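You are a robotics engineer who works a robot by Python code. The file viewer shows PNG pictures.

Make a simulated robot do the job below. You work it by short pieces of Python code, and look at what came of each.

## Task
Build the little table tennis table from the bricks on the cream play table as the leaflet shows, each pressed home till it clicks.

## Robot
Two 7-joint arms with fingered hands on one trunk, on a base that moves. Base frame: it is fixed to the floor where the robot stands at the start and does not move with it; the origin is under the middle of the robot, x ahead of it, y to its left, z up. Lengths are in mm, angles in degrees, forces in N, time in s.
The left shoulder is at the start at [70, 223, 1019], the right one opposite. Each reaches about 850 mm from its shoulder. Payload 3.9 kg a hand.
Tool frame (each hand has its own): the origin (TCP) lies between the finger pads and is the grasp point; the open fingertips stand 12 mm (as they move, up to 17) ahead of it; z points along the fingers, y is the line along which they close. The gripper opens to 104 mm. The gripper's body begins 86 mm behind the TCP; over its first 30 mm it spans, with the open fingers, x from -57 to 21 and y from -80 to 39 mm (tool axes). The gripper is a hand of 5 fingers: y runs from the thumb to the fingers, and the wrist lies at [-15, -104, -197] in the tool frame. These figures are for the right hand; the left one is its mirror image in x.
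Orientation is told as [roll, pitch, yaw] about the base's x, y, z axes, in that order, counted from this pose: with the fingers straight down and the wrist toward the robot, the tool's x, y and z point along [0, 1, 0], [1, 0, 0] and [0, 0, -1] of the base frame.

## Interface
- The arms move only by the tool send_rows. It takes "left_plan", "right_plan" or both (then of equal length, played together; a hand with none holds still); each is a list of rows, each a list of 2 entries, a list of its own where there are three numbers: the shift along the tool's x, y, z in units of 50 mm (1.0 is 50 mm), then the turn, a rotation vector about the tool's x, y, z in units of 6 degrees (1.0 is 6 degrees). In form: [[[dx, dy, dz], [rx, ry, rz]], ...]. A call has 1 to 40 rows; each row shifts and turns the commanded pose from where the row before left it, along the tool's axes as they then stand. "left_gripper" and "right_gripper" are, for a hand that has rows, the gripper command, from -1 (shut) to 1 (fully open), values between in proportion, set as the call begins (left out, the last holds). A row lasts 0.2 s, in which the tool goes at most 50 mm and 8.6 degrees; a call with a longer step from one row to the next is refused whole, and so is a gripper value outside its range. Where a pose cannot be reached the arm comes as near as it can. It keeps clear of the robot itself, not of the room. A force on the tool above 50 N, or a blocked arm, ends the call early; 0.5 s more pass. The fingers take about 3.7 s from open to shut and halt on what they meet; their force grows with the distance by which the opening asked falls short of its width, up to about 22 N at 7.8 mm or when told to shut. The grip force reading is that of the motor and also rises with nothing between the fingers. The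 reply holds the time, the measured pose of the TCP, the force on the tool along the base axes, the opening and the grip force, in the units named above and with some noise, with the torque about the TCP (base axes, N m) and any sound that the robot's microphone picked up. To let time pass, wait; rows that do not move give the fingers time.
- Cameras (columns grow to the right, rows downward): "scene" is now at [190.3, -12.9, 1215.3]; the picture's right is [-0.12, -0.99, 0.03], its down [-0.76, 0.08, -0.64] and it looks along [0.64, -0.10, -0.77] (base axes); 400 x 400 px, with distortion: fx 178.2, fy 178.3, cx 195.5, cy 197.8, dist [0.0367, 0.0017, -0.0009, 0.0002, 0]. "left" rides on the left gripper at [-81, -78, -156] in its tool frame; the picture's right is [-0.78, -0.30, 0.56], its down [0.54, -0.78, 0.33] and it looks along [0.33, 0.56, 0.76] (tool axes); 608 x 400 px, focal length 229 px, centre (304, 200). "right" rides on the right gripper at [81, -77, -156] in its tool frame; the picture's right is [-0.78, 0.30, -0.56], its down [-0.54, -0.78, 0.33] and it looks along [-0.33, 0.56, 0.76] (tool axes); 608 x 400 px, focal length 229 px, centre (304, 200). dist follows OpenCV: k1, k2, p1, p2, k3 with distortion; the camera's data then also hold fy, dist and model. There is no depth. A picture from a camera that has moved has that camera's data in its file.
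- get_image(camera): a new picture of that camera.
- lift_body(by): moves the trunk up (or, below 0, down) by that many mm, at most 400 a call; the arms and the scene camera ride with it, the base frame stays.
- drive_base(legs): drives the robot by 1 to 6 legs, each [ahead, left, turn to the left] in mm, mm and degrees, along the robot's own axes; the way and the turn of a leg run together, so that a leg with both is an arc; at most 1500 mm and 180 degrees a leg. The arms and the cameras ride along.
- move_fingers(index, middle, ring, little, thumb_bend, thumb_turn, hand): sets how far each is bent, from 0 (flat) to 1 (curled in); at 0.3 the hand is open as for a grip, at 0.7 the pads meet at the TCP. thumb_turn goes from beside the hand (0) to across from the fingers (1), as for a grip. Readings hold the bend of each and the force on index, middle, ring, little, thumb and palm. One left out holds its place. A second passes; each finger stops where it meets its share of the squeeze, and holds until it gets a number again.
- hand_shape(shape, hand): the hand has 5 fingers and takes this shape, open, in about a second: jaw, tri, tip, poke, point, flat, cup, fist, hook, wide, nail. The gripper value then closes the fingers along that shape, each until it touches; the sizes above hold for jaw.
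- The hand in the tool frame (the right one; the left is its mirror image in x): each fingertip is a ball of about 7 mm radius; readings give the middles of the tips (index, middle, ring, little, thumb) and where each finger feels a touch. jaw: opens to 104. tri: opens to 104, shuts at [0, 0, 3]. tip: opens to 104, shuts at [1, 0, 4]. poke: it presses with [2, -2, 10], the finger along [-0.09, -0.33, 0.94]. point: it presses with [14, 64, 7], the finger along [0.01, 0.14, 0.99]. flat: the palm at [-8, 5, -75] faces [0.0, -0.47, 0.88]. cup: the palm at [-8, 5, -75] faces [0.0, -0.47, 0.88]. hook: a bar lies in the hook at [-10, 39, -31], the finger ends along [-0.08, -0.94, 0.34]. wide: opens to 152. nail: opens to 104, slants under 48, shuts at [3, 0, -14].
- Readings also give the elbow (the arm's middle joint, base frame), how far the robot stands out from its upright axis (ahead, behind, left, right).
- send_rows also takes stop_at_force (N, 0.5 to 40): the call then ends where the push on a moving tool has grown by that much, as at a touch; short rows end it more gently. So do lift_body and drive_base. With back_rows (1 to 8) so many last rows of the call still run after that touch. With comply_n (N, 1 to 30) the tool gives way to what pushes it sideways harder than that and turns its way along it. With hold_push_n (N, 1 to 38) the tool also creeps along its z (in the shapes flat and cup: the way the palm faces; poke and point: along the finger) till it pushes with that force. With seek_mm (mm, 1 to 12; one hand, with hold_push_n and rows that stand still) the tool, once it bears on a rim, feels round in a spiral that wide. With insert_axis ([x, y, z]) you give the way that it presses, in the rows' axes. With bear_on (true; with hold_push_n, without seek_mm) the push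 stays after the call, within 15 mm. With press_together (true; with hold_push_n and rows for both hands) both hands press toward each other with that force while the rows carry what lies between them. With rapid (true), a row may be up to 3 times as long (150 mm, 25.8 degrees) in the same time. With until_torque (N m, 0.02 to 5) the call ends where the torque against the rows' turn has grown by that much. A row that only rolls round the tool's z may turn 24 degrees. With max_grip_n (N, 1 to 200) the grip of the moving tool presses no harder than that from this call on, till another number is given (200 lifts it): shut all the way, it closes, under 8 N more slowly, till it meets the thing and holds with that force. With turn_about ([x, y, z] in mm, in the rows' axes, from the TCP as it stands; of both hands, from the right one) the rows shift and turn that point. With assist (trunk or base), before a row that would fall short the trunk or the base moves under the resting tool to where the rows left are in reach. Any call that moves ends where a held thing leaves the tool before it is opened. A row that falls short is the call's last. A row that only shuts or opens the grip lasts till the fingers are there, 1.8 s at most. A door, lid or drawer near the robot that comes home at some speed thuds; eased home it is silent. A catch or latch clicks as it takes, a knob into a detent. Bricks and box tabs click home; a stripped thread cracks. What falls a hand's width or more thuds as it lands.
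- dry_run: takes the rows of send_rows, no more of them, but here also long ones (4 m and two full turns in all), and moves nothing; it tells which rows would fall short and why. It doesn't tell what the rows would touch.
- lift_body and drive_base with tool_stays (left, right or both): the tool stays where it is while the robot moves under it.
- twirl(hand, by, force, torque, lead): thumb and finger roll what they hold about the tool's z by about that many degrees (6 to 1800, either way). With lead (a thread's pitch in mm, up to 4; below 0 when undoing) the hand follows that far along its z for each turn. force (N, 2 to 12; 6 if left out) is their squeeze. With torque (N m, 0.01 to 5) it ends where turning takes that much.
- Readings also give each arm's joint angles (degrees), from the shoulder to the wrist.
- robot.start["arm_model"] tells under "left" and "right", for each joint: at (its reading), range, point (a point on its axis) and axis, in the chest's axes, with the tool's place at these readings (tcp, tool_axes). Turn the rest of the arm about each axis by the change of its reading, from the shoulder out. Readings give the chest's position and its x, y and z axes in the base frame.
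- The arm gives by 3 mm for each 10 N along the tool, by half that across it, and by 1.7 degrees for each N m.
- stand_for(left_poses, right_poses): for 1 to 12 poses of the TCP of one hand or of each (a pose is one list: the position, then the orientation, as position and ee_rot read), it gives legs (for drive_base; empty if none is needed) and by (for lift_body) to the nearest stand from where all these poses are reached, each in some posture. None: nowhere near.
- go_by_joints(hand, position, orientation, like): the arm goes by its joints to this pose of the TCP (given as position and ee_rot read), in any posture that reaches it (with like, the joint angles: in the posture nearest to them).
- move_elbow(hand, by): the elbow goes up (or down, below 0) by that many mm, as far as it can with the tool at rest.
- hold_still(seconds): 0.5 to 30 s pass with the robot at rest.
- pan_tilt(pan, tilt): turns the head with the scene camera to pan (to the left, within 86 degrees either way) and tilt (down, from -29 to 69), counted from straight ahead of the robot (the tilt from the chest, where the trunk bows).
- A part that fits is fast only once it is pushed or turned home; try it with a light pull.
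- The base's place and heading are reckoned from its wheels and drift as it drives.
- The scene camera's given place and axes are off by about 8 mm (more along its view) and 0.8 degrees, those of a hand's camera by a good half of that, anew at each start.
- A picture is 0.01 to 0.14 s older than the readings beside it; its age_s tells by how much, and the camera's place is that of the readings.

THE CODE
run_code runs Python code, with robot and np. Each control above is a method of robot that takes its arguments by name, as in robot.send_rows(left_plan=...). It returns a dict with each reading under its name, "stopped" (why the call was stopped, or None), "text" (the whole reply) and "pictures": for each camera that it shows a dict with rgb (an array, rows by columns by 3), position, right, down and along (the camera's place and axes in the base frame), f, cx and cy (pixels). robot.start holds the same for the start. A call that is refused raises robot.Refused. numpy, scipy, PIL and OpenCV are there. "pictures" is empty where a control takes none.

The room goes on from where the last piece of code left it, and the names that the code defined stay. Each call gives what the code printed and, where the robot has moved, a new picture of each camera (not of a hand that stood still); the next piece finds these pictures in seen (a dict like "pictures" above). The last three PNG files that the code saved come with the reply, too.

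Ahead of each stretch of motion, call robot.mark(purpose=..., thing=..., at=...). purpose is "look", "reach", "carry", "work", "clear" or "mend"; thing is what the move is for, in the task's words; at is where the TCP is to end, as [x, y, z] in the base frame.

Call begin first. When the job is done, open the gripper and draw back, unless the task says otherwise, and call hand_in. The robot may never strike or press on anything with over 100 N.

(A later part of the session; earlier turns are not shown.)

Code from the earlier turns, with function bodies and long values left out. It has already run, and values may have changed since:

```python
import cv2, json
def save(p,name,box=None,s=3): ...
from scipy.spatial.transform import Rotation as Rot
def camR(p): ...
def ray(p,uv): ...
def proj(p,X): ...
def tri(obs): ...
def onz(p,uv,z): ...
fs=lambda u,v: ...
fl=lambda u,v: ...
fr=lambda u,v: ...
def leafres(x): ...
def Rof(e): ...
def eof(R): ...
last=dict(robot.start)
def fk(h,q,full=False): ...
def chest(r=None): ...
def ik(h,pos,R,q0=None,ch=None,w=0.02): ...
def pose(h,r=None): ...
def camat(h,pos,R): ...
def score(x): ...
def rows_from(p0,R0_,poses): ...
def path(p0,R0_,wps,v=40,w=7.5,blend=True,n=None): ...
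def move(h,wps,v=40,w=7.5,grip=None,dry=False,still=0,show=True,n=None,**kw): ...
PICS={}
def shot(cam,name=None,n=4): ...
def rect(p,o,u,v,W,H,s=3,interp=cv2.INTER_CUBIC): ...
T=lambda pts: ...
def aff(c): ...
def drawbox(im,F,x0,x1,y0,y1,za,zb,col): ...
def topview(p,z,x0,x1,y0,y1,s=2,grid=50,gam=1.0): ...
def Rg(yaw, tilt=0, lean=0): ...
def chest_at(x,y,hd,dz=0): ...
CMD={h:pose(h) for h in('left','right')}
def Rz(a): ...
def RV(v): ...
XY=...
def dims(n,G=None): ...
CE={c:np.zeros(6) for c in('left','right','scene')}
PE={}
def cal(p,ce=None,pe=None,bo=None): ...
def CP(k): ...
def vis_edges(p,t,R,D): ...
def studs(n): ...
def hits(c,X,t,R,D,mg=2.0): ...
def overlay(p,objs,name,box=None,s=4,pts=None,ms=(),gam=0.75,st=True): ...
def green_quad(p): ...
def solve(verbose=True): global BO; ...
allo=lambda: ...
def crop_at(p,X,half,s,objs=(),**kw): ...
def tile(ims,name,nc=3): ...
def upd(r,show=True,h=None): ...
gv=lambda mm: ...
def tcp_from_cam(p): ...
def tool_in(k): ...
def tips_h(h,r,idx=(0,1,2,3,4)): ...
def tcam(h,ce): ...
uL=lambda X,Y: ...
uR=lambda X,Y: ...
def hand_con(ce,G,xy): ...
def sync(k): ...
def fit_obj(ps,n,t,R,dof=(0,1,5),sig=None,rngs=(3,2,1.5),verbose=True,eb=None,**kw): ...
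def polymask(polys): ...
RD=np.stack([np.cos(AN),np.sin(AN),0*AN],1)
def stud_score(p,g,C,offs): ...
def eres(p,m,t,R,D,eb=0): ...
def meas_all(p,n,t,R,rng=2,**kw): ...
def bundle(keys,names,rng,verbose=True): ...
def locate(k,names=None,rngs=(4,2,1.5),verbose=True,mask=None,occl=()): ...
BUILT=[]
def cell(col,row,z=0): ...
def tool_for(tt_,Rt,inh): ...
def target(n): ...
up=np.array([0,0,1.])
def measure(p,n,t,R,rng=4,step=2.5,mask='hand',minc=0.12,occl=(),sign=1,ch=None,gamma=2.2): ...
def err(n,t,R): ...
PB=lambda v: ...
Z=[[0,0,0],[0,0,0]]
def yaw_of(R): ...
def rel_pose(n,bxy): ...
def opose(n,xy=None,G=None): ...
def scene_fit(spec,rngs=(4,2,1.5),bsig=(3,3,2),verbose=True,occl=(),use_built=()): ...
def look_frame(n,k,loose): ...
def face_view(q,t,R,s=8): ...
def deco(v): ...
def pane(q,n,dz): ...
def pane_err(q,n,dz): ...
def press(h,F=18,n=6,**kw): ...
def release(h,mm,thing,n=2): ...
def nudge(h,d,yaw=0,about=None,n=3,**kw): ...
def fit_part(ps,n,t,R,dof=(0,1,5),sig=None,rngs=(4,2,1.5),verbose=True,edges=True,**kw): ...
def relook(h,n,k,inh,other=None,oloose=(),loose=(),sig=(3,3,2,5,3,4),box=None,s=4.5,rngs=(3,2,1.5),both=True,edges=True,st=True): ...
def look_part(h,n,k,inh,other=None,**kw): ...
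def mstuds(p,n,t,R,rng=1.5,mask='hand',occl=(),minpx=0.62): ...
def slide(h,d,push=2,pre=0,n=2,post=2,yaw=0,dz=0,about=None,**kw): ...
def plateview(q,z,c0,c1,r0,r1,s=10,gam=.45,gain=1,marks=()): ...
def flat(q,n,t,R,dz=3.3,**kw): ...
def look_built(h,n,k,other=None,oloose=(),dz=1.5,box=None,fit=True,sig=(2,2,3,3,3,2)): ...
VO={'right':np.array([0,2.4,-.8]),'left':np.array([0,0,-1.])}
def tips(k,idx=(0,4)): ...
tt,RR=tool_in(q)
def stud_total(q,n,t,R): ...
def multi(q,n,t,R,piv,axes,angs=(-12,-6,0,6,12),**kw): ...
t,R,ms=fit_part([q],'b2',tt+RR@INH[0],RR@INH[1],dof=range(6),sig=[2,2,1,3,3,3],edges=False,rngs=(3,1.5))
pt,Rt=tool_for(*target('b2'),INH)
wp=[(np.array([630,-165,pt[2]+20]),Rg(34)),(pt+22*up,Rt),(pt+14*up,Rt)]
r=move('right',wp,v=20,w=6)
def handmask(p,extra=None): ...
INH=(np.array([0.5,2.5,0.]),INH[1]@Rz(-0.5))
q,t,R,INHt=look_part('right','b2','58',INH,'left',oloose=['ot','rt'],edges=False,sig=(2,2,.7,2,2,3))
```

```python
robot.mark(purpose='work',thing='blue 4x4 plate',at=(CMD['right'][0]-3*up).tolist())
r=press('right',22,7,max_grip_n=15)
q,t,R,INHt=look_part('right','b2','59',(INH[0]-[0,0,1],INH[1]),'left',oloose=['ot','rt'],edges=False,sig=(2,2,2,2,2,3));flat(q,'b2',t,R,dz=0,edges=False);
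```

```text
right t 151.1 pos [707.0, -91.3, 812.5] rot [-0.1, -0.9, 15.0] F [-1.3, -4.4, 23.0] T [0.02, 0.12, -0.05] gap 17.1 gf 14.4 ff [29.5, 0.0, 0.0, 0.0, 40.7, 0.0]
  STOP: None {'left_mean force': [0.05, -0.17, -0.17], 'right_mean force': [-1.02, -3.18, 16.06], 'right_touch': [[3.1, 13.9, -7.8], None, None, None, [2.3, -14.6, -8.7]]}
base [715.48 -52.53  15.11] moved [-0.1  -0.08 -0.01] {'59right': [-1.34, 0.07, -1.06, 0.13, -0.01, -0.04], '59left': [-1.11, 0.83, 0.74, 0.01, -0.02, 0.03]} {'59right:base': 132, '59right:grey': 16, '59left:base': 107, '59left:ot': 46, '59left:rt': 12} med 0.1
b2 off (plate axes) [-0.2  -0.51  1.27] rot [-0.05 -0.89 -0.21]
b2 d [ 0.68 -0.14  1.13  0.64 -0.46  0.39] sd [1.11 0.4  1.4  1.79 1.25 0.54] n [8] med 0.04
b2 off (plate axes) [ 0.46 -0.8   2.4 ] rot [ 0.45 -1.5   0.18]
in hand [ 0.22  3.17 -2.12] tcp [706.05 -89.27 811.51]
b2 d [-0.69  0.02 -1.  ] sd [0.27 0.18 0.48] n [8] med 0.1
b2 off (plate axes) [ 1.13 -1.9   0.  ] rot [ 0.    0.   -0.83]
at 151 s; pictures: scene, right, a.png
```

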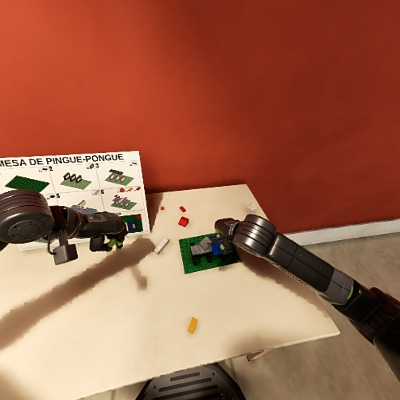

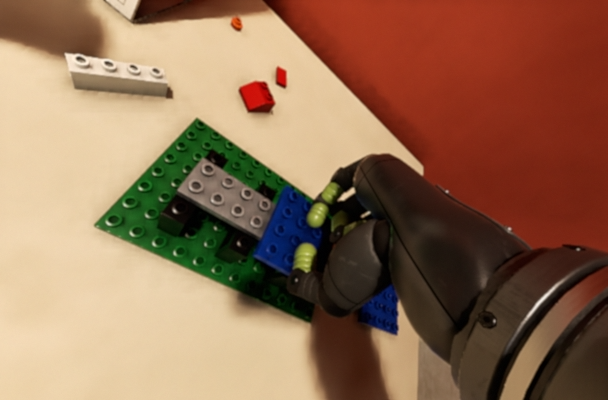

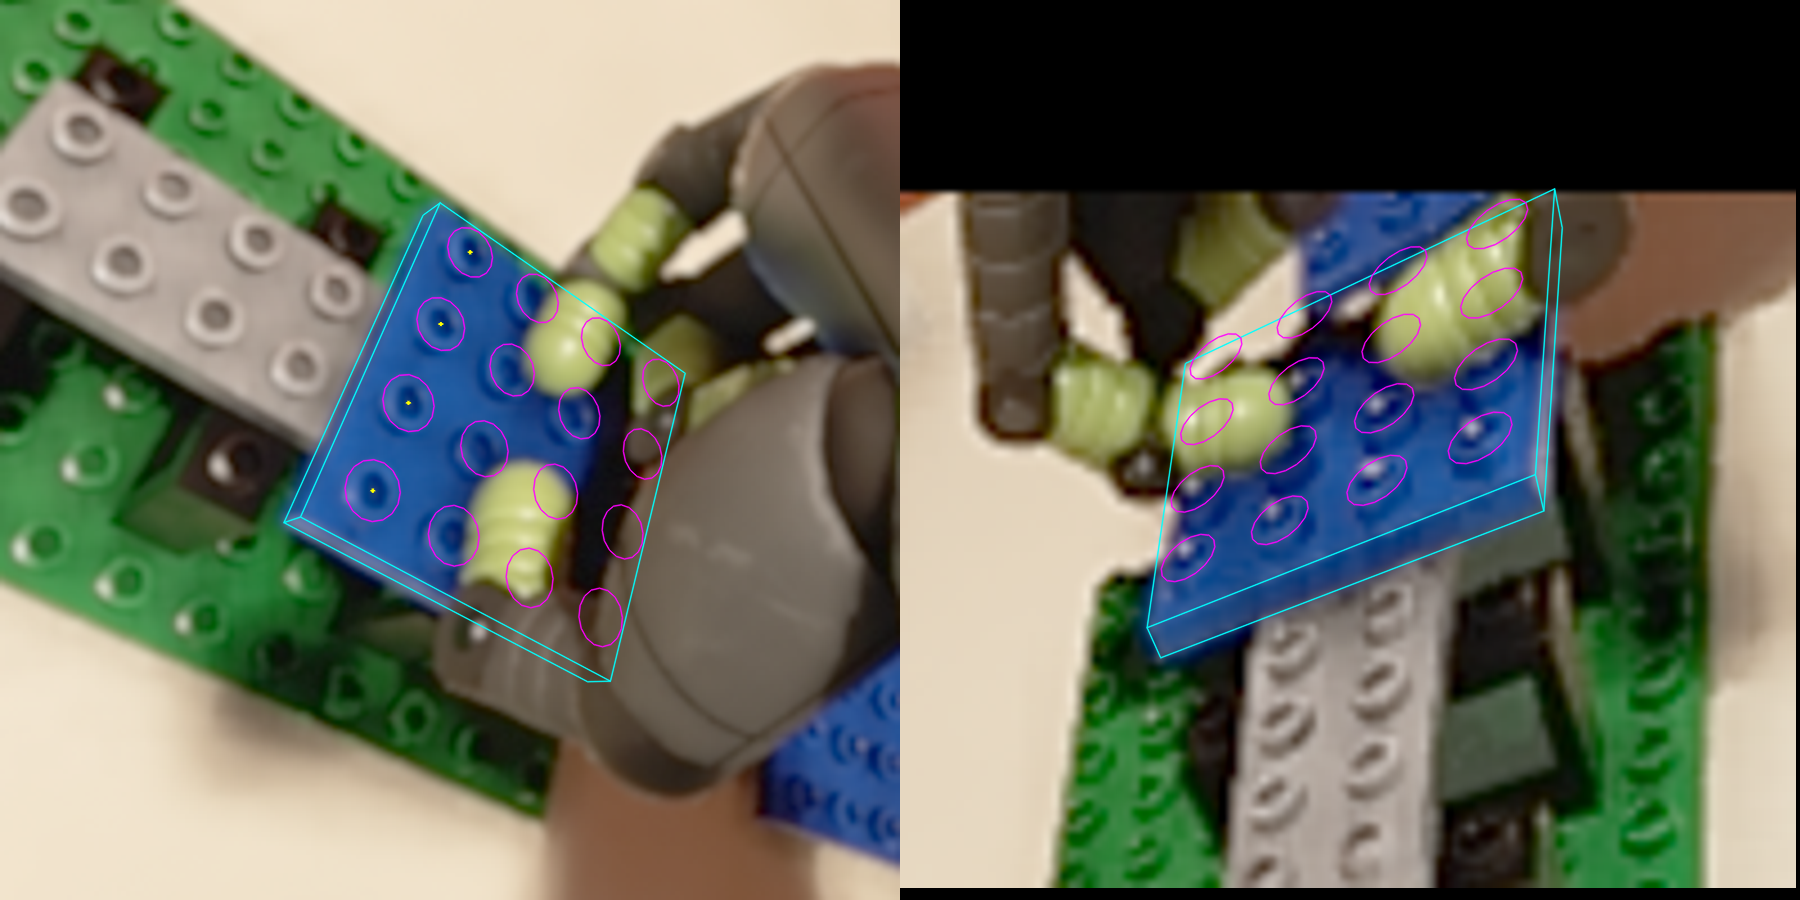

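```python
def fit2(k,n,t,R,sig=(1.5,1.5,2,4,3,2)):
    q=CP(k+'right');q['mask']=handmask(PICS[k+'right']);ql=CP(k+'left');m=np.zeros((400,608),np.uint8)
    (a,_),(b,_)=tips(q);tt,RR=tool_in(q)
    for c,d,w in((a,a+RR@[0,25,-25],20),(b,b+RR@[0,-22,-14],24)):
        u,v=proj(ql,[c,d]);cv2.line(m,tuple(np.int32(u)),tuple(np.int32(v)),1,w)
    ql['mask']=m
    t,R,ms=fit_part([q,ql],n,t,R,dof=range(6),sig=sig,rngs=(3,2,1.5),sign=0,ch=[0,0,1]);err(n,t,R)
    tile([overlay(q,[(n,t,R)],None,(220,170,360,310),6,gam=.5,ms=ms[:1]),crop_at(ql,t,42,10,objs=[(n,t,R)],gam=.5,ms=ms[1:])],'a.png');return t,R
tg,Rg_=target('b2')
ims=[]
for k,dz,ro in(('58',3.3,0),('59',3.3,0),('59',1.3,4.2)):
    o=[('b2',tg+dz*up,Rg_@RV([ro,0,0]))]
    ims+=[overlay(CP(k+'right'),o,None,(235,175,345,300),5,gam=.5),crop_at(CP(k+'left'),tg+8*up,34,9,objs=o,gam=.5)]
tile([ims[i] for i in(0,2,4,1,3,5)],'b.png')
```

```text
at 151 s; pictures: b.png
```

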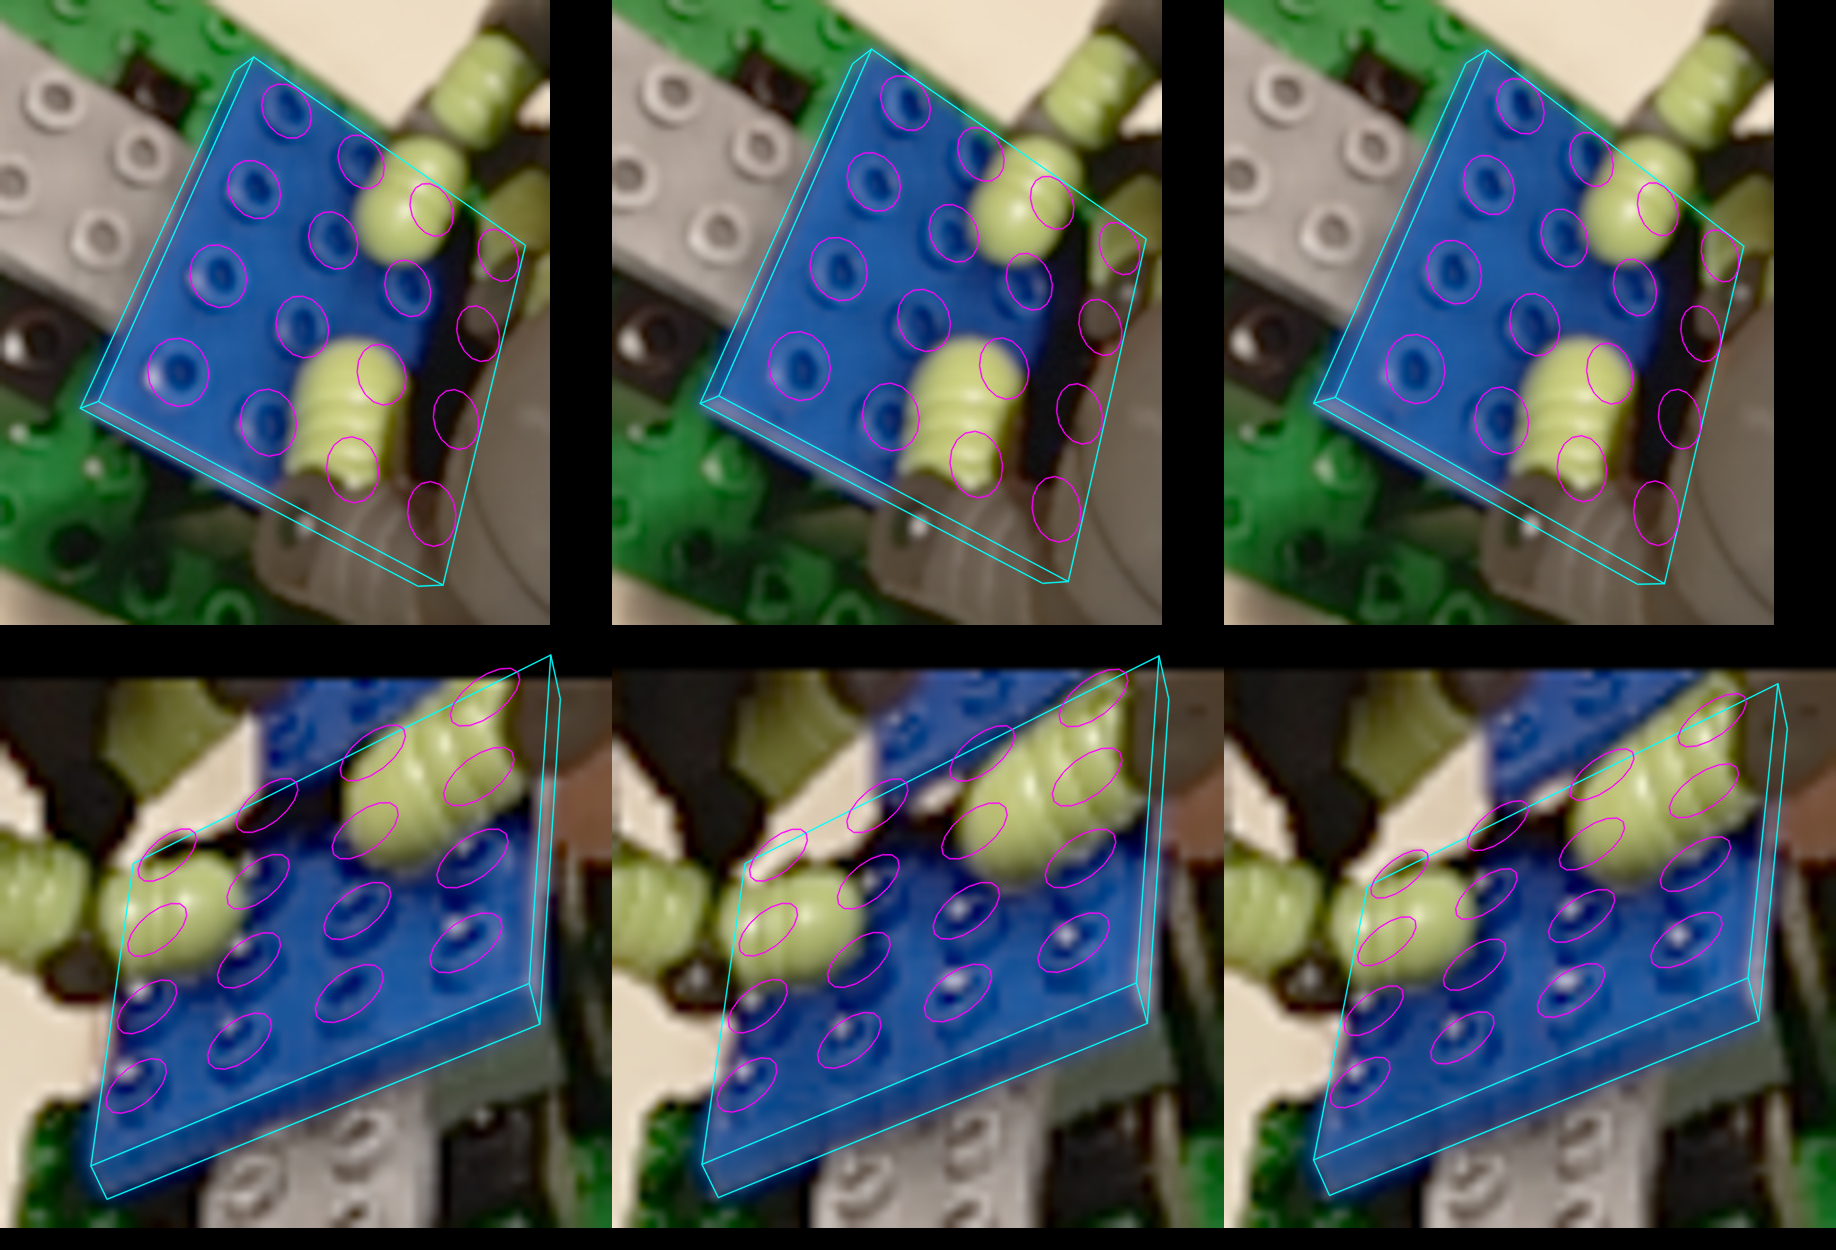

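```python
R0_=CMD['right'][1];w=R0_.T@PB([-3,0,0])/6/3
r=upd(robot.send_rows(right_plan=[[[0,0,0],w.tolist()]]*3+[Z]*3,hold_push_n=32,turn_about=[2.5,0,-7]),h='right');CMD['right']=pose('right')
q,t,R,INHt=look_part('right','b2','60',(INH[0]-[0,0,1.3],INH[1]),'left',oloose=['ot','rt'],edges=False,sig=(2,2,2,2,2,3));flat(q,'b2',t,R,dz=0,edges=False)
def seatview(k,n,name='a.png'):
    o=[(n,*target(n))];tile([crop_at(CP(k+'right'),o[0][1],62,5,objs=o,gam=.5),crop_at(CP(k+'left'),o[0][1]+8*up,36,9,objs=o,gam=.5)],name)
seatview('60','b2')
```

```text
right t 152.5 pos [708.9, -90.7, 811.3] rot [-3.0, -0.8, 15.0] F [-5.4, -5.4, 32.2] T [-0.07, 0.25, -0.14] gap 16.9 gf 14.8 ff [33.6, 0.0, 0.0, 0.1, 59.0, 0.0]
  STOP: None {'left_mean force': [0.07, 0.38, 0.2], 'right_mean force': [-5.02, -5.37, 31.57], 'right_touch': [[4.5, 14.4, -8.3], None, None, None, [2.0, -15.8, -9.6]], 'heard': 'click'}
base [715.58 -52.42  15.18] moved [0.1  0.11 0.06] {'60right': [-0.65, -0.42, -1.06, 0.06, -0.02, -0.05], '60left': [-0.33, 0.09, 0.34, -0.03, 0.02, 0.11]} {'60right:base': 125, '60right:grey': 12, '60left:base': 106, '60left:ot': 46, '60left:rt': 12} med 0.1
b2 off (plate axes) [-0.22 -0.42  0.24] rot [-3.07 -0.78 -0.22]
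b2 d [ 0.51 -0.08  1.01  0.54 -0.32  0.49] sd [1.12 0.43 1.39 1.79 1.23 0.58] n [8] med 0.04
b2 off (plate axes) [ 0.28 -0.61  1.25] rot [-2.62 -1.24  0.25]
in hand [ 0.26  3.01 -2.29] tcp [706.16 -89.15 810.21]
b2 d [-1.3   0.85 -0.48] sd [0.23 0.15 0.45] n [8] med 0.09
b2 off (plate axes) [-0.04 -0.21  0.  ] rot [ 0.   0.  -0.2]
at 153 s; pictures: scene, right, a.png
```

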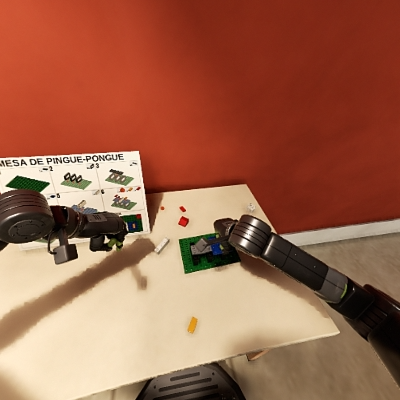

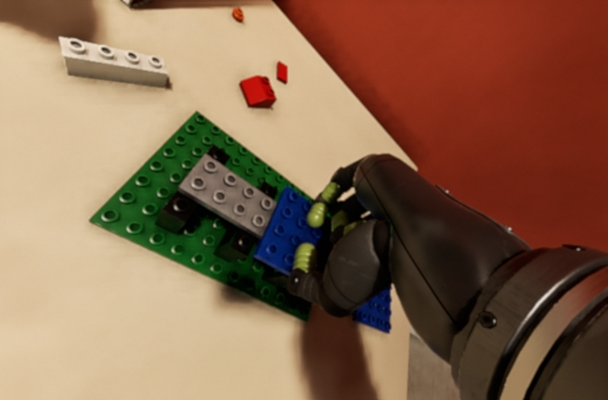

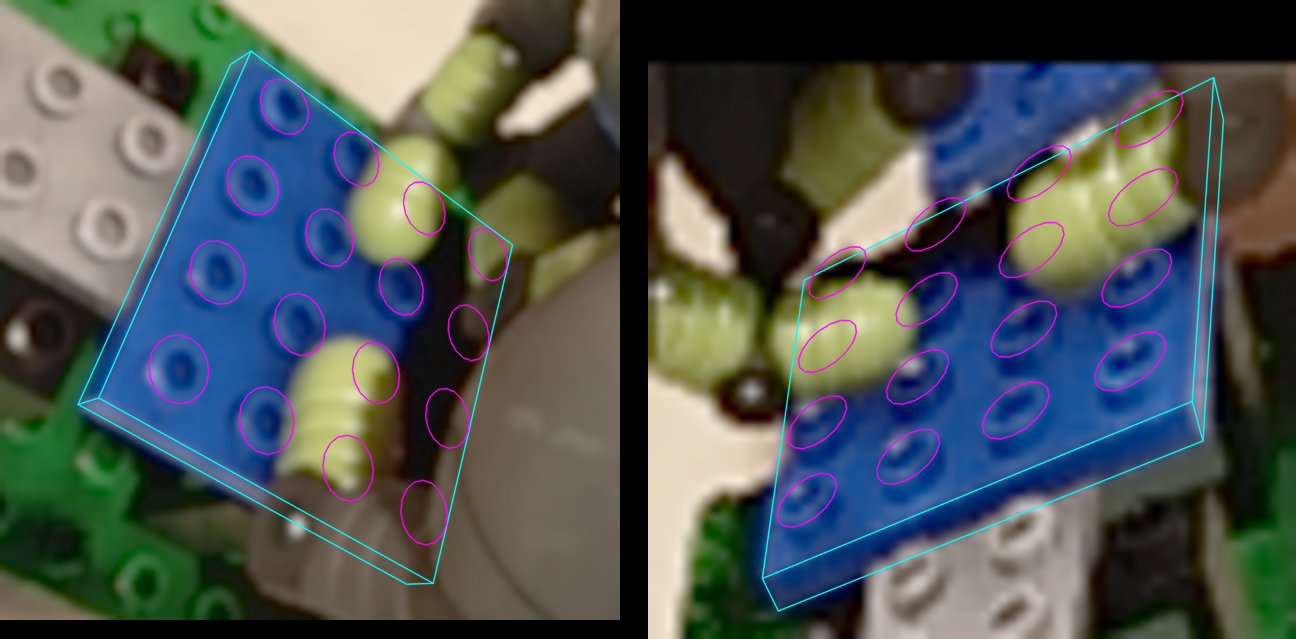

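```python
BUILT.append('b2');sync(q)
def unload(h,mm,thing,k=0.45):
    robot.mark(purpose='clear',thing=thing,at=(CMD[h][0]+[0,0,30]).tolist())
    F=max(0,last[h+'_ft_force'][2]-1);R=CMD[h][1];z0=last[h+'_position'][2]
    upd(robot.send_rows(**{h+'_plan':[[(R.T@up*k*F/50).tolist(),[0,0,0]],Z,Z],h+'_gripper':gv(mm)}),h=h)
    CMD[h]=(CMD[h][0]+up*(last[h+'_position'][2]-z0-k*max(0,last[h+'_ft_force'][2])),R)
unload('right',20,'blue 4x4 plate')
p0,R0_=CMD['right'];r=move('right',[(p0+10*up,R0_)],v=6)
assert max(last['right_finger forces'])<0.8
t,R=opose('b1');Rt=Rg(XY['b1'][2]-0.5);g1=t-Rt@[0.7,2.2,0]
robot.mark(purpose='reach',thing='blue 4x4 plate',at=g1.tolist())
move('right',[(p0+22*up,R0_),(g1+62*up,Rt),(g1+9*up,Rt)],v=28);print(last['right_fingertips'])
shot('right','61right',16);PICS['61right']['mask']=handmask(PICS['61right']);q=locate('61right',['b1'],rngs=(6,4,2,1.5));tt,RR=tool_in(q)
t,R,ms=fit_part([q],'b1',t,R);XY['b1']=np.array([t[0],t[1],yaw_of(R)]);o=RR.T@(t-tt);dy=yaw_of(R)-eof(RR)[2];print(o,dy)
overlay(q,[('b1',t,R)],'a.png',(220,170,360,310),5,pts=tips(q),gam=.5)
```

```text
sync right [-2.74  1.55 -1.09] [0.06 0.06 0.09]
right t 153.6 pos [709.4, -88.7, 811.0] rot [-3.1, -0.3, 15.1] F [0.6, 0.2, 6.3] T [0.01, 0.05, -0.07] gap 20.3 gf 0.1 ff [11.6, 0.1, 0.1, 0.0, 5.2, 0.1]
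  STOP: None {'left_mean force': [0.17, 0.1, -0.26], 'right_mean force': [0.62, -0.84, 6.6], 'right_touch': [[4.5, 16.1, -9.4], None, None, None, [-0.2, -19.4, -9.6]]}
right t 154.8 pos [709.6, -89.4, 816.7] rot [-3.3, 0.2, 15.2] F [0.5, 0.8, -1.0] T [-0.03, -0.03, -0.01] gap 19.8 gf 0.0 ff [0.0, 0.1, 0.1, 0.1, 0.1, 0.0]
right t 157.9 pos [760.9, -239.4, 770.4] rot [-0.3, 0.6, 19.3] F [0.3, 0.6, 0.0] T [-0.03, 0.0, -0.01] gap 19.3 gf 0.0 ff [0.1, 0.0, 0.0, 0.1, 0.0, 0.0]
[[3.0, 16.8, -13.3], [-7.7, -3.5, -48.7], [-24.3, -6.8, -55.2], [-37.2, -9.0, -62.0], [2.5, -18.1, -14.6]]
61right pe [-0.66 -0.04  1.14  0.01 -0.03 -0.  ] {'b1': 69} med 0.08
b1 d [ 0.01 -0.   -0.  ] sd [0.06 0.05 0.12] n [69] med 0.08
[-1.26  0.66  9.35] 0.4268240387585003
at 158 s; pictures: scene, right, a.png
```

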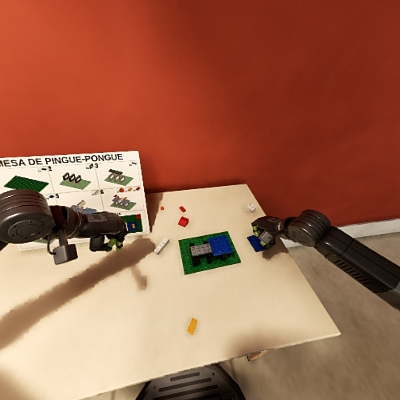

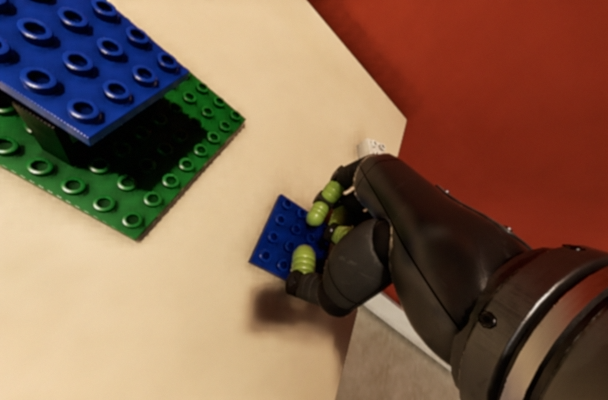

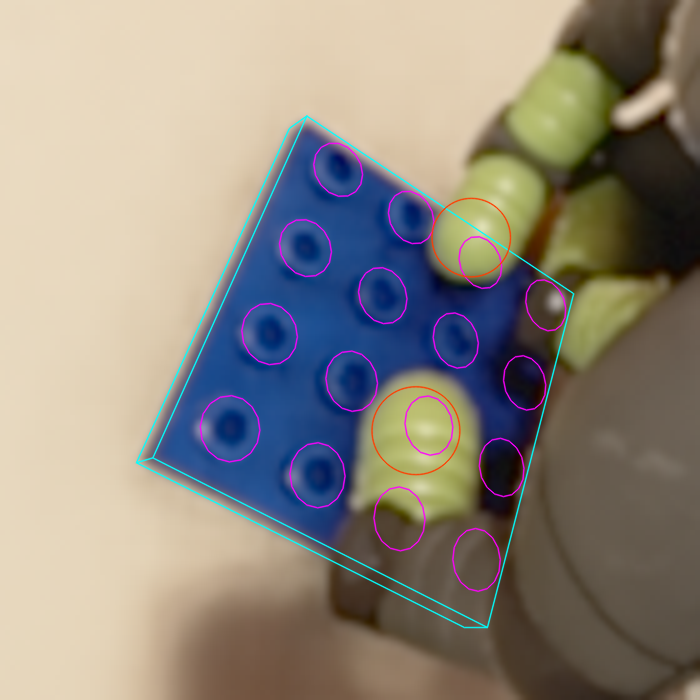

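```python
r=upd(robot.send_rows(right_plan=[[[(o[0]-1.0)/50,(o[1]-1.8)/50,4/50],[0,0,0]]]+[Z]*5,hold_push_n=5),h='right');CMD['right']=pose('right')
shot('right','62right',16);PICS['62right']['mask']=handmask(PICS['62right']);q=locate('62right',['b1']);tt,RR=tool_in(q);o=RR.T@(t-tt);print(o)
assert abs(o[0]-1)<1.6 and abs(o[1]-2)<1.6 and o[2]<1.2
r=press('right',5,5,right_gripper=-1,max_grip_n=8);print(last['right_fingertips'])
shot('right','63right',16);PICS['63right']['mask']=handmask(PICS['63right']);PE['63right']=PE['62right'];q=CP('63right');tt,RR=tool_in(q)
t,R,ms=fit_part([q],'b1',*opose('b1'));INH=(RR.T@(t-tt),RR.T@R);print(INH[0],yaw_of(R)-eof(RR)[2])
sync(q);p0,R0_=CMD['right']
robot.mark(purpose='carry',thing='blue 4x4 plate',at=tool_for(*target('b1'),INH)[0].tolist())
r=move('right',[(p0+18*up,R0_)],v=8);print(last['right_fingertips'])
shot('right','64right',12);PICS['64right']['mask']=handmask(PICS['64right']);PE['64right']=PE['62right'];q=CP('64right');tt,RR=tool_in(q)
t,R,ms=fit_part([q],'b1',tt+RR@INH[0],RR@INH[1],dof=range(6),sig=[2,2,1,3,3,3],edges=False,rngs=(3,1.5));print(RR.T@(t-tt),Rot.from_matrix(Rz(-yaw_of(R))@R).as_rotvec()*57.3)
overlay(q,[('b1',t,R)],'a.png',(220,170,360,310),4,pts=tips(q),gam=.5)
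```

```text
right t 159.3 pos [759.4, -240.5, 761.0] rot [-0.3, 0.5, 19.4] F [-0.2, 0.4, 4.7] T [-0.02, -0.03, 0.05] gap 20.6 gf 0.0 ff [2.9, 0.0, 0.0, 0.1, 3.4, 0.0]
  STOP: None {'left_mean force': [-0.03, 0.01, -0.11], 'right_mean force': [-0.22, -0.23, 2.6], 'right_touch': [[2.3, 22.9, -10.4], None, None, None, [1.4, -21.4, -8.9]]}
62right pe [-0.34  0.01  0.46 -0.   -0.    0.05] {'b1': 62} med 0.06
[ 0.31  1.82 -0.22]
right t 161.1 pos [759.0, -240.6, 761.4] rot [-0.2, 0.5, 19.4] F [-0.2, -0.9, 6.2] T [0.0, 0.0, 0.06] gap 15.9 gf 8.0 ff [12.3, 0.0, 0.0, 0.0, 10.4, 0.0]
  STOP: None {'left_mean force': [0.16, 0.16, 0.06], 'right_mean force': [-0.37, -0.74, 4.87], 'right_touch': [[3.9, 12.0, -7.9], None, None, None, [6.1, -13.6, -8.4]]}
[[3.1, 15.4, -12.8], [-8.2, -3.8, -56.8], [-24.2, -6.1, -64.2], [-36.3, -7.1, -69.2], [2.3, -16.4, -14.8]]
b1 d [-0.04 -0.01 -0.27] sd [0.06 0.05 0.13] n [60] med 0.06
[0.32 2.13 0.2 ] -0.036397023744957124
sync right [-1.87  1.34 -1.09] [0.05 0.13 0.23]
right t 162.3 pos [758.6, -242.2, 775.3] rot [-0.2, 0.7, 19.3] F [-0.3, -0.2, -0.1] T [0.0, 0.03, -0.03] gap 15.8 gf 3.7 ff [6.1, 0.0, 0.0, 0.0, 5.2, 0.0]
  STOP: None {'right_touch': [[3.2, 11.2, -7.1], None, None, None, [4.4, -13.3, -7.9]]}
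[[3.1, 15.4, -12.8], [-8.5, -2.7, -55.5], [-24.2, -6.0, -62.1], [-34.8, -6.5, -67.7], [2.3, -16.4, -14.8]]
b1 d [ 0.04  0.56  0.17  0.88 -1.   -0.81] sd [1.02 0.44 0.92 2.24 1.65 0.54] n [8] med 0.05
[0.86 2.43 0.03] [ 0.34 -1.03  0.  ]
at 162 s; pictures: scene, right, a.png
```

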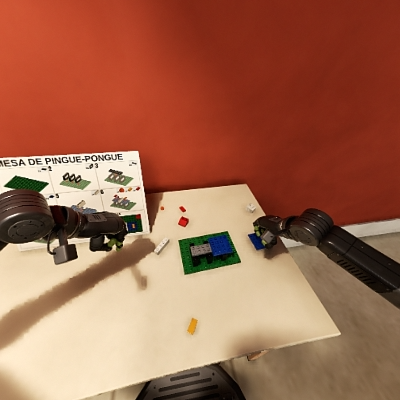

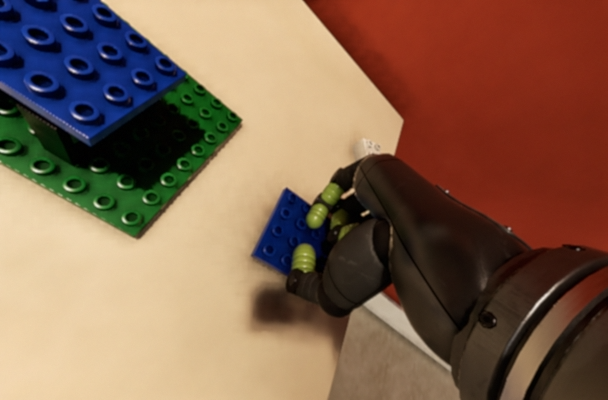

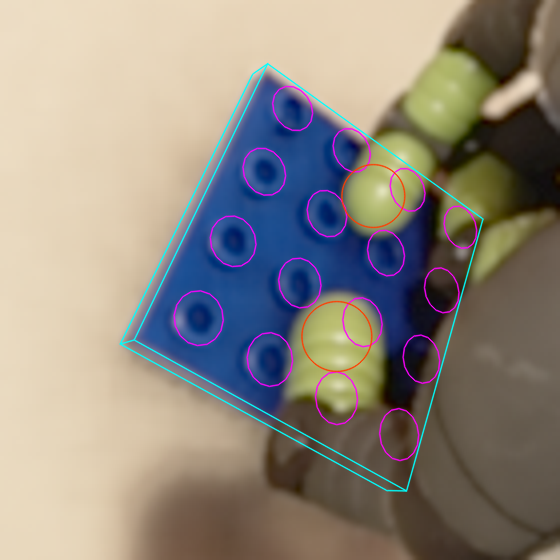

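```python
INH=(np.array([0.6,2.3,0.2]),INH[1]@Rz(-0.5))
sync(q);p0,R0_=CMD['right'];pt,Rt=tool_for(*target('b1'),INH);print(pt,eof(Rt))
wp=[(np.array([750,-215,pt[2]+28]),R0_),(pt+28*up,Rt),(pt+15*up,Rt)]
r=move('right',wp,v=22,w=6,dry=True);assert 'every row' in r['text']
r=move('right',wp,v=22,w=6)
q,t,R,INHt=look_part('right','b1','65',INH,'left',oloose=['ot','rt'],edges=False,sig=(2,2,.7,2,2,3))
```

```text
sync right [ 0.16 -0.73 -2.33] [-0.22  0.14 -0.19]
[685.52 -11.49 811.51] [-0.11  0.61 15.71]
every row is in reach
right fingertips at the last pose, as now bent (base frame): [[701.0, -6.0, 840.0], [687.0, -22.0, 883.0], [688.0, -39.0, 890.0], [691.0, -50.0, 896.0], [670.0, -16.0, 843.0]]
right t 166.3 pos [687.0, -13.8, 829.0] rot [-0.1, 0.6, 15.9] F [0.9, 1.0, 0.1] T [0.01, 0.04, 0.02] gap 15.9 gf 4.8 ff [7.5, 0.0, 0.0, 0.1, 8.7, 0.0]
  STOP: None {'right_touch': [[4.8, 12.4, -7.1], None, None, None, [4.1, -13.4, -8.3]]}
base [714.28 -52.2   15.16] moved [-1.3   0.23 -0.02] {'65right': [-0.57, -0.51, 0.18, -0.02, 0.04, -0.04], '65left': [-0.59, 0.16, -0.79, 0.03, 0.1, 0.06]} {'65right:base': 77, '65left:base': 75, '65left:ot': 43, '65left:rt': 12} med 0.08
b1 off (plate axes) [ 0.42 -0.77 16.2 ] rot [-0.03  0.05  0.2 ]
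b1 d [ 0.42  0.29  0.11  0.57 -0.69 -0.38] sd [0.76 0.37 0.66 1.65 1.19 0.48] n [8] med 0.05
b1 off (plate axes) [ 0.95 -0.57 16.31] rot [ 0.33 -0.76 -0.18]
in hand [0.79 2.83 0.08] tcp [684.84 -11.89 827.71]
at 166 s; pictures: scene, right, a.png
```

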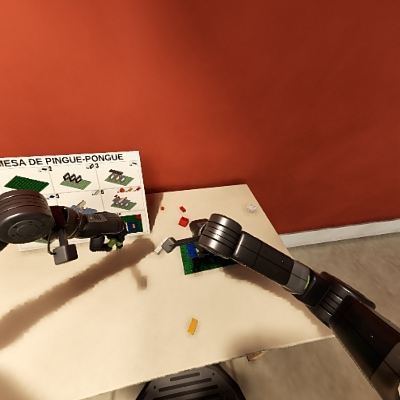

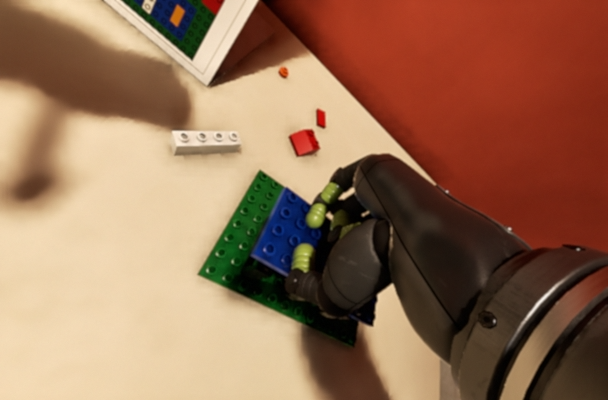

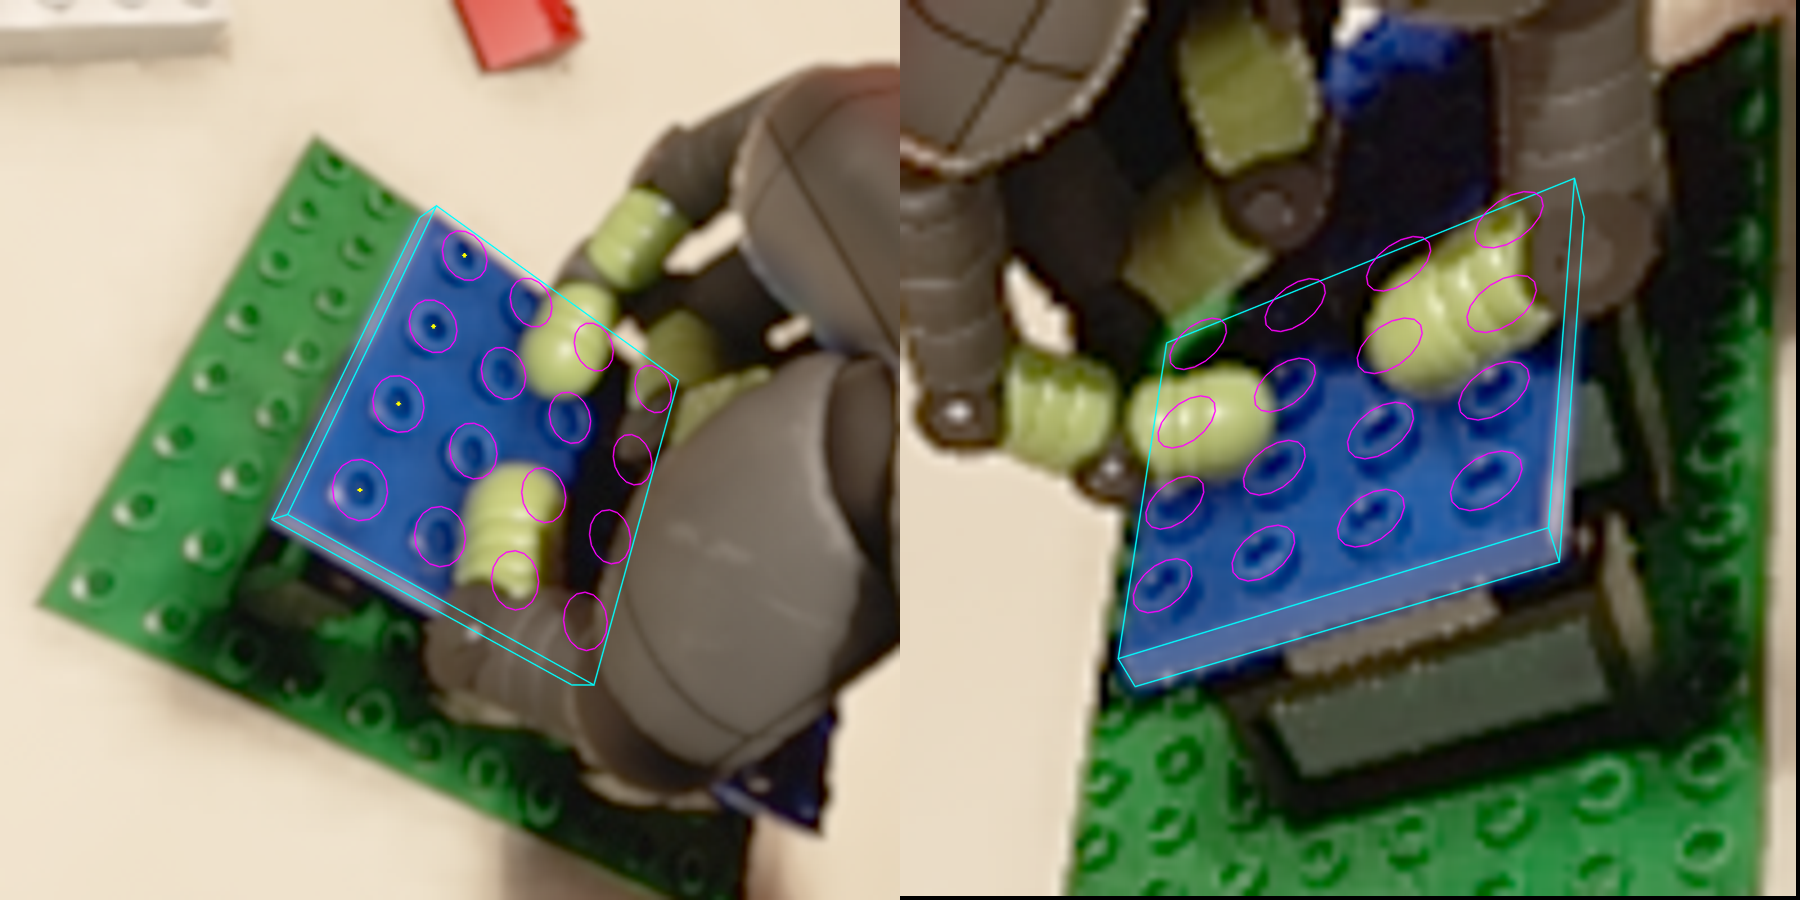

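```python
sync(q);slide('right',(-0.7,0.4),yaw=0.1,dz=-7.5,n=2,post=5,push=2.5)
q,t,R,INHt=look_part('right','b1','66',INH,'left',oloose=['ot','rt'],edges=False,sig=(2,2,.7,2,2,3));flat(q,'b1',t,R,edges=False);
```

```text
sync right [-0.68 -0.4   1.2 ] [-0.05  0.04  0.18]
right t 168.3 pos [686.2, -12.5, 815.9] rot [-0.1, 0.5, 15.9] F [1.2, 1.4, 2.3] T [-0.02, -0.03, 0.06] gap 15.9 gf 7.6 ff [12.6, 0.1, 0.1, 0.0, 10.3, 0.1]
  STOP: None {'left_mean force': [0.08, 0.07, 0.0], 'right_mean force': [0.21, 0.25, 1.67], 'right_touch': [[3.0, 11.8, -7.2], None, None, None, [3.1, -12.5, -7.9]]}
base [713.81 -52.42  15.34] moved [-0.47 -0.23  0.18] {'66right': [-1.31, 0.02, 0.47, 0.02, 0.05, -0.03], '66left': [-0.46, 0.15, -0.8, 0.03, 0.11, 0.06]} {'66right:base': 73, '66left:base': 70, '66left:ot': 43, '66left:rt': 12} med 0.08
b1 off (plate axes) [ 0.23 -0.24  3.38] rot [0.01 0.01 0.06]
b1 d [ 0.24  0.39  0.11  0.54 -0.73  0.37] sd [0.76 0.37 0.66 1.65 1.2  0.49] n [8] med 0.04
b1 off (plate axes) [0.61 0.09 3.49] rot [ 0.35 -0.84  0.43]
in hand [0.92 2.68 0.09] tcp [683.92 -11.74 814.88]
b1 d [-0.17 -0.13 -0.27] sd [0.23 0.14 0.43] n [8] med 0.07
b1 off (plate axes) [ 0.51 -0.09  3.3 ] rot [0.   0.   0.16]
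at 168 s; pictures: scene, right, a.png
```

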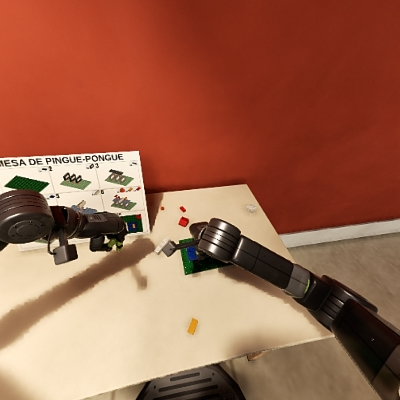

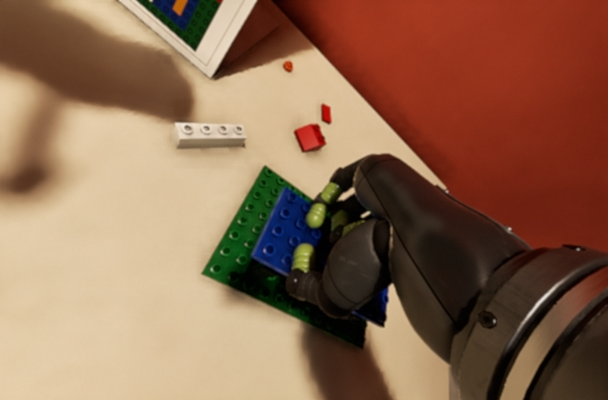

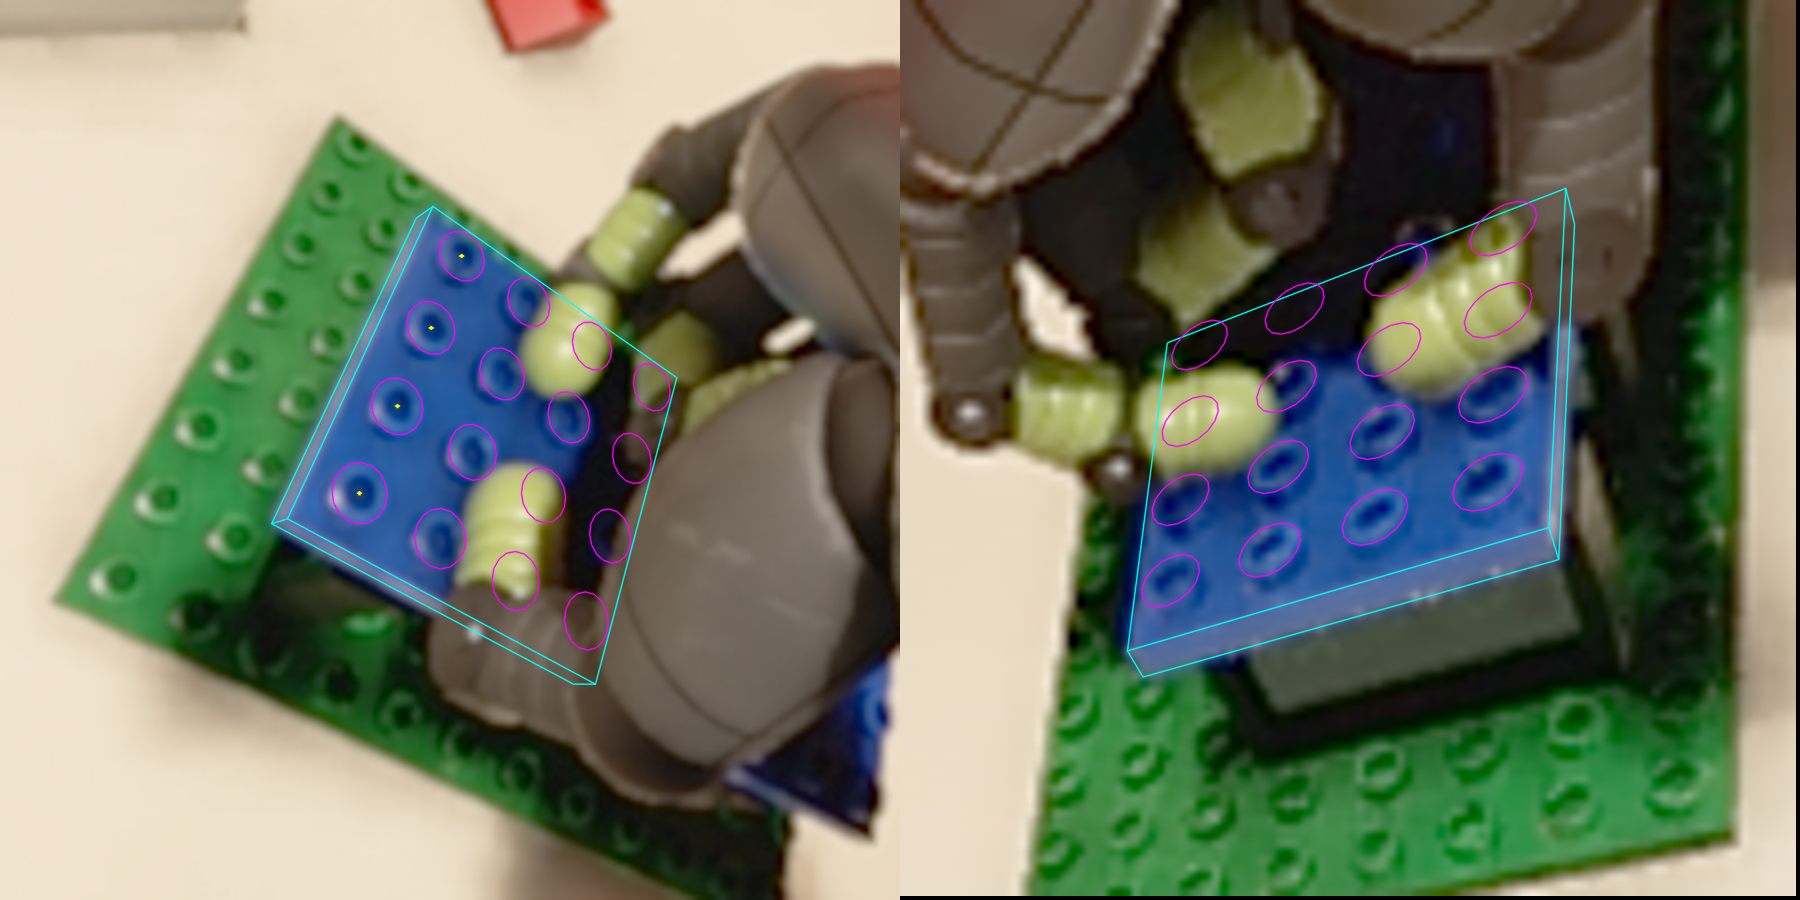

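```python
robot.mark(purpose='work',thing='blue 4x4 plate',at=(CMD['right'][0]-3*up).tolist())
R0_=CMD['right'][1];w=R0_.T@PB([3,0,0])/6/3;v=R0_.T@PB([-1,-2.5,0])/50/3
r=upd(robot.send_rows(right_plan=[Z]*3+[[v.tolist(),w.tolist()]]*3+[Z]*3,hold_push_n=30,turn_about=[2.5,0,-7],max_grip_n=12),h='right');CMD['right']=pose('right')
q,t,R,INHt=look_part('right','b1','67',(INH[0]-[0,0,1.5],INH[1]),'left',oloose=['ot','rt'],edges=False,sig=(2,2,2,2,2,3));flat(q,'b1',t,R,dz=0,edges=False)
seatview('67','b1')
```

```text
right t 170.2 pos [685.8, -14.7, 810.0] rot [3.2, -0.2, 15.7] F [-0.8, 1.5, 29.8] T [-0.23, 0.13, -0.07] gap 17.5 gf 12.1 ff [37.3, 0.1, 0.0, 0.1, 56.0, 0.0]
  STOP: None {'left_mean force': [-0.36, -0.4, 0.01], 'right_mean force': [-1.43, 1.01, 29.53], 'right_touch': [[3.3, 16.0, -9.1], None, None, None, [1.4, -15.2, -9.9]], 'heard': 'click'}
base [713.67 -52.6   15.3 ] moved [-0.13 -0.18 -0.04] {'67right': [-0.29, 0.83, -0.54, 0.06, 0.04, -0.0], '67left': [-1.73, 0.12, 0.46, -0.03, 0.19, 0.07]} {'67right:base': 72, '67left:base': 71, '67left:ot': 46, '67left:rt': 12} med 0.07
b1 off (plate axes) [-0.42  0.14  1.04] rot [ 3.35 -0.54 -0.02]
b1 d [-0.21  0.95 -0.75 -0.5   0.15  0.24] sd [1.06 0.36 1.45 1.79 1.27 0.48] n [8] med 0.06
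b1 off (plate axes) [-0.39  1.09  0.29] rot [ 2.9  -0.25  0.22]
in hand [ 1.51  2.34 -0.5 ] tcp [683.06 -11.63 810.99]
b1 d [ 0.7  -0.7  -0.08] sd [0.21 0.14 0.43] n [8] med 0.06
b1 off (plate axes) [0.25 0.1  0.  ] rot [0.   0.   0.13]
at 170 s; pictures: scene, right, a.png
```

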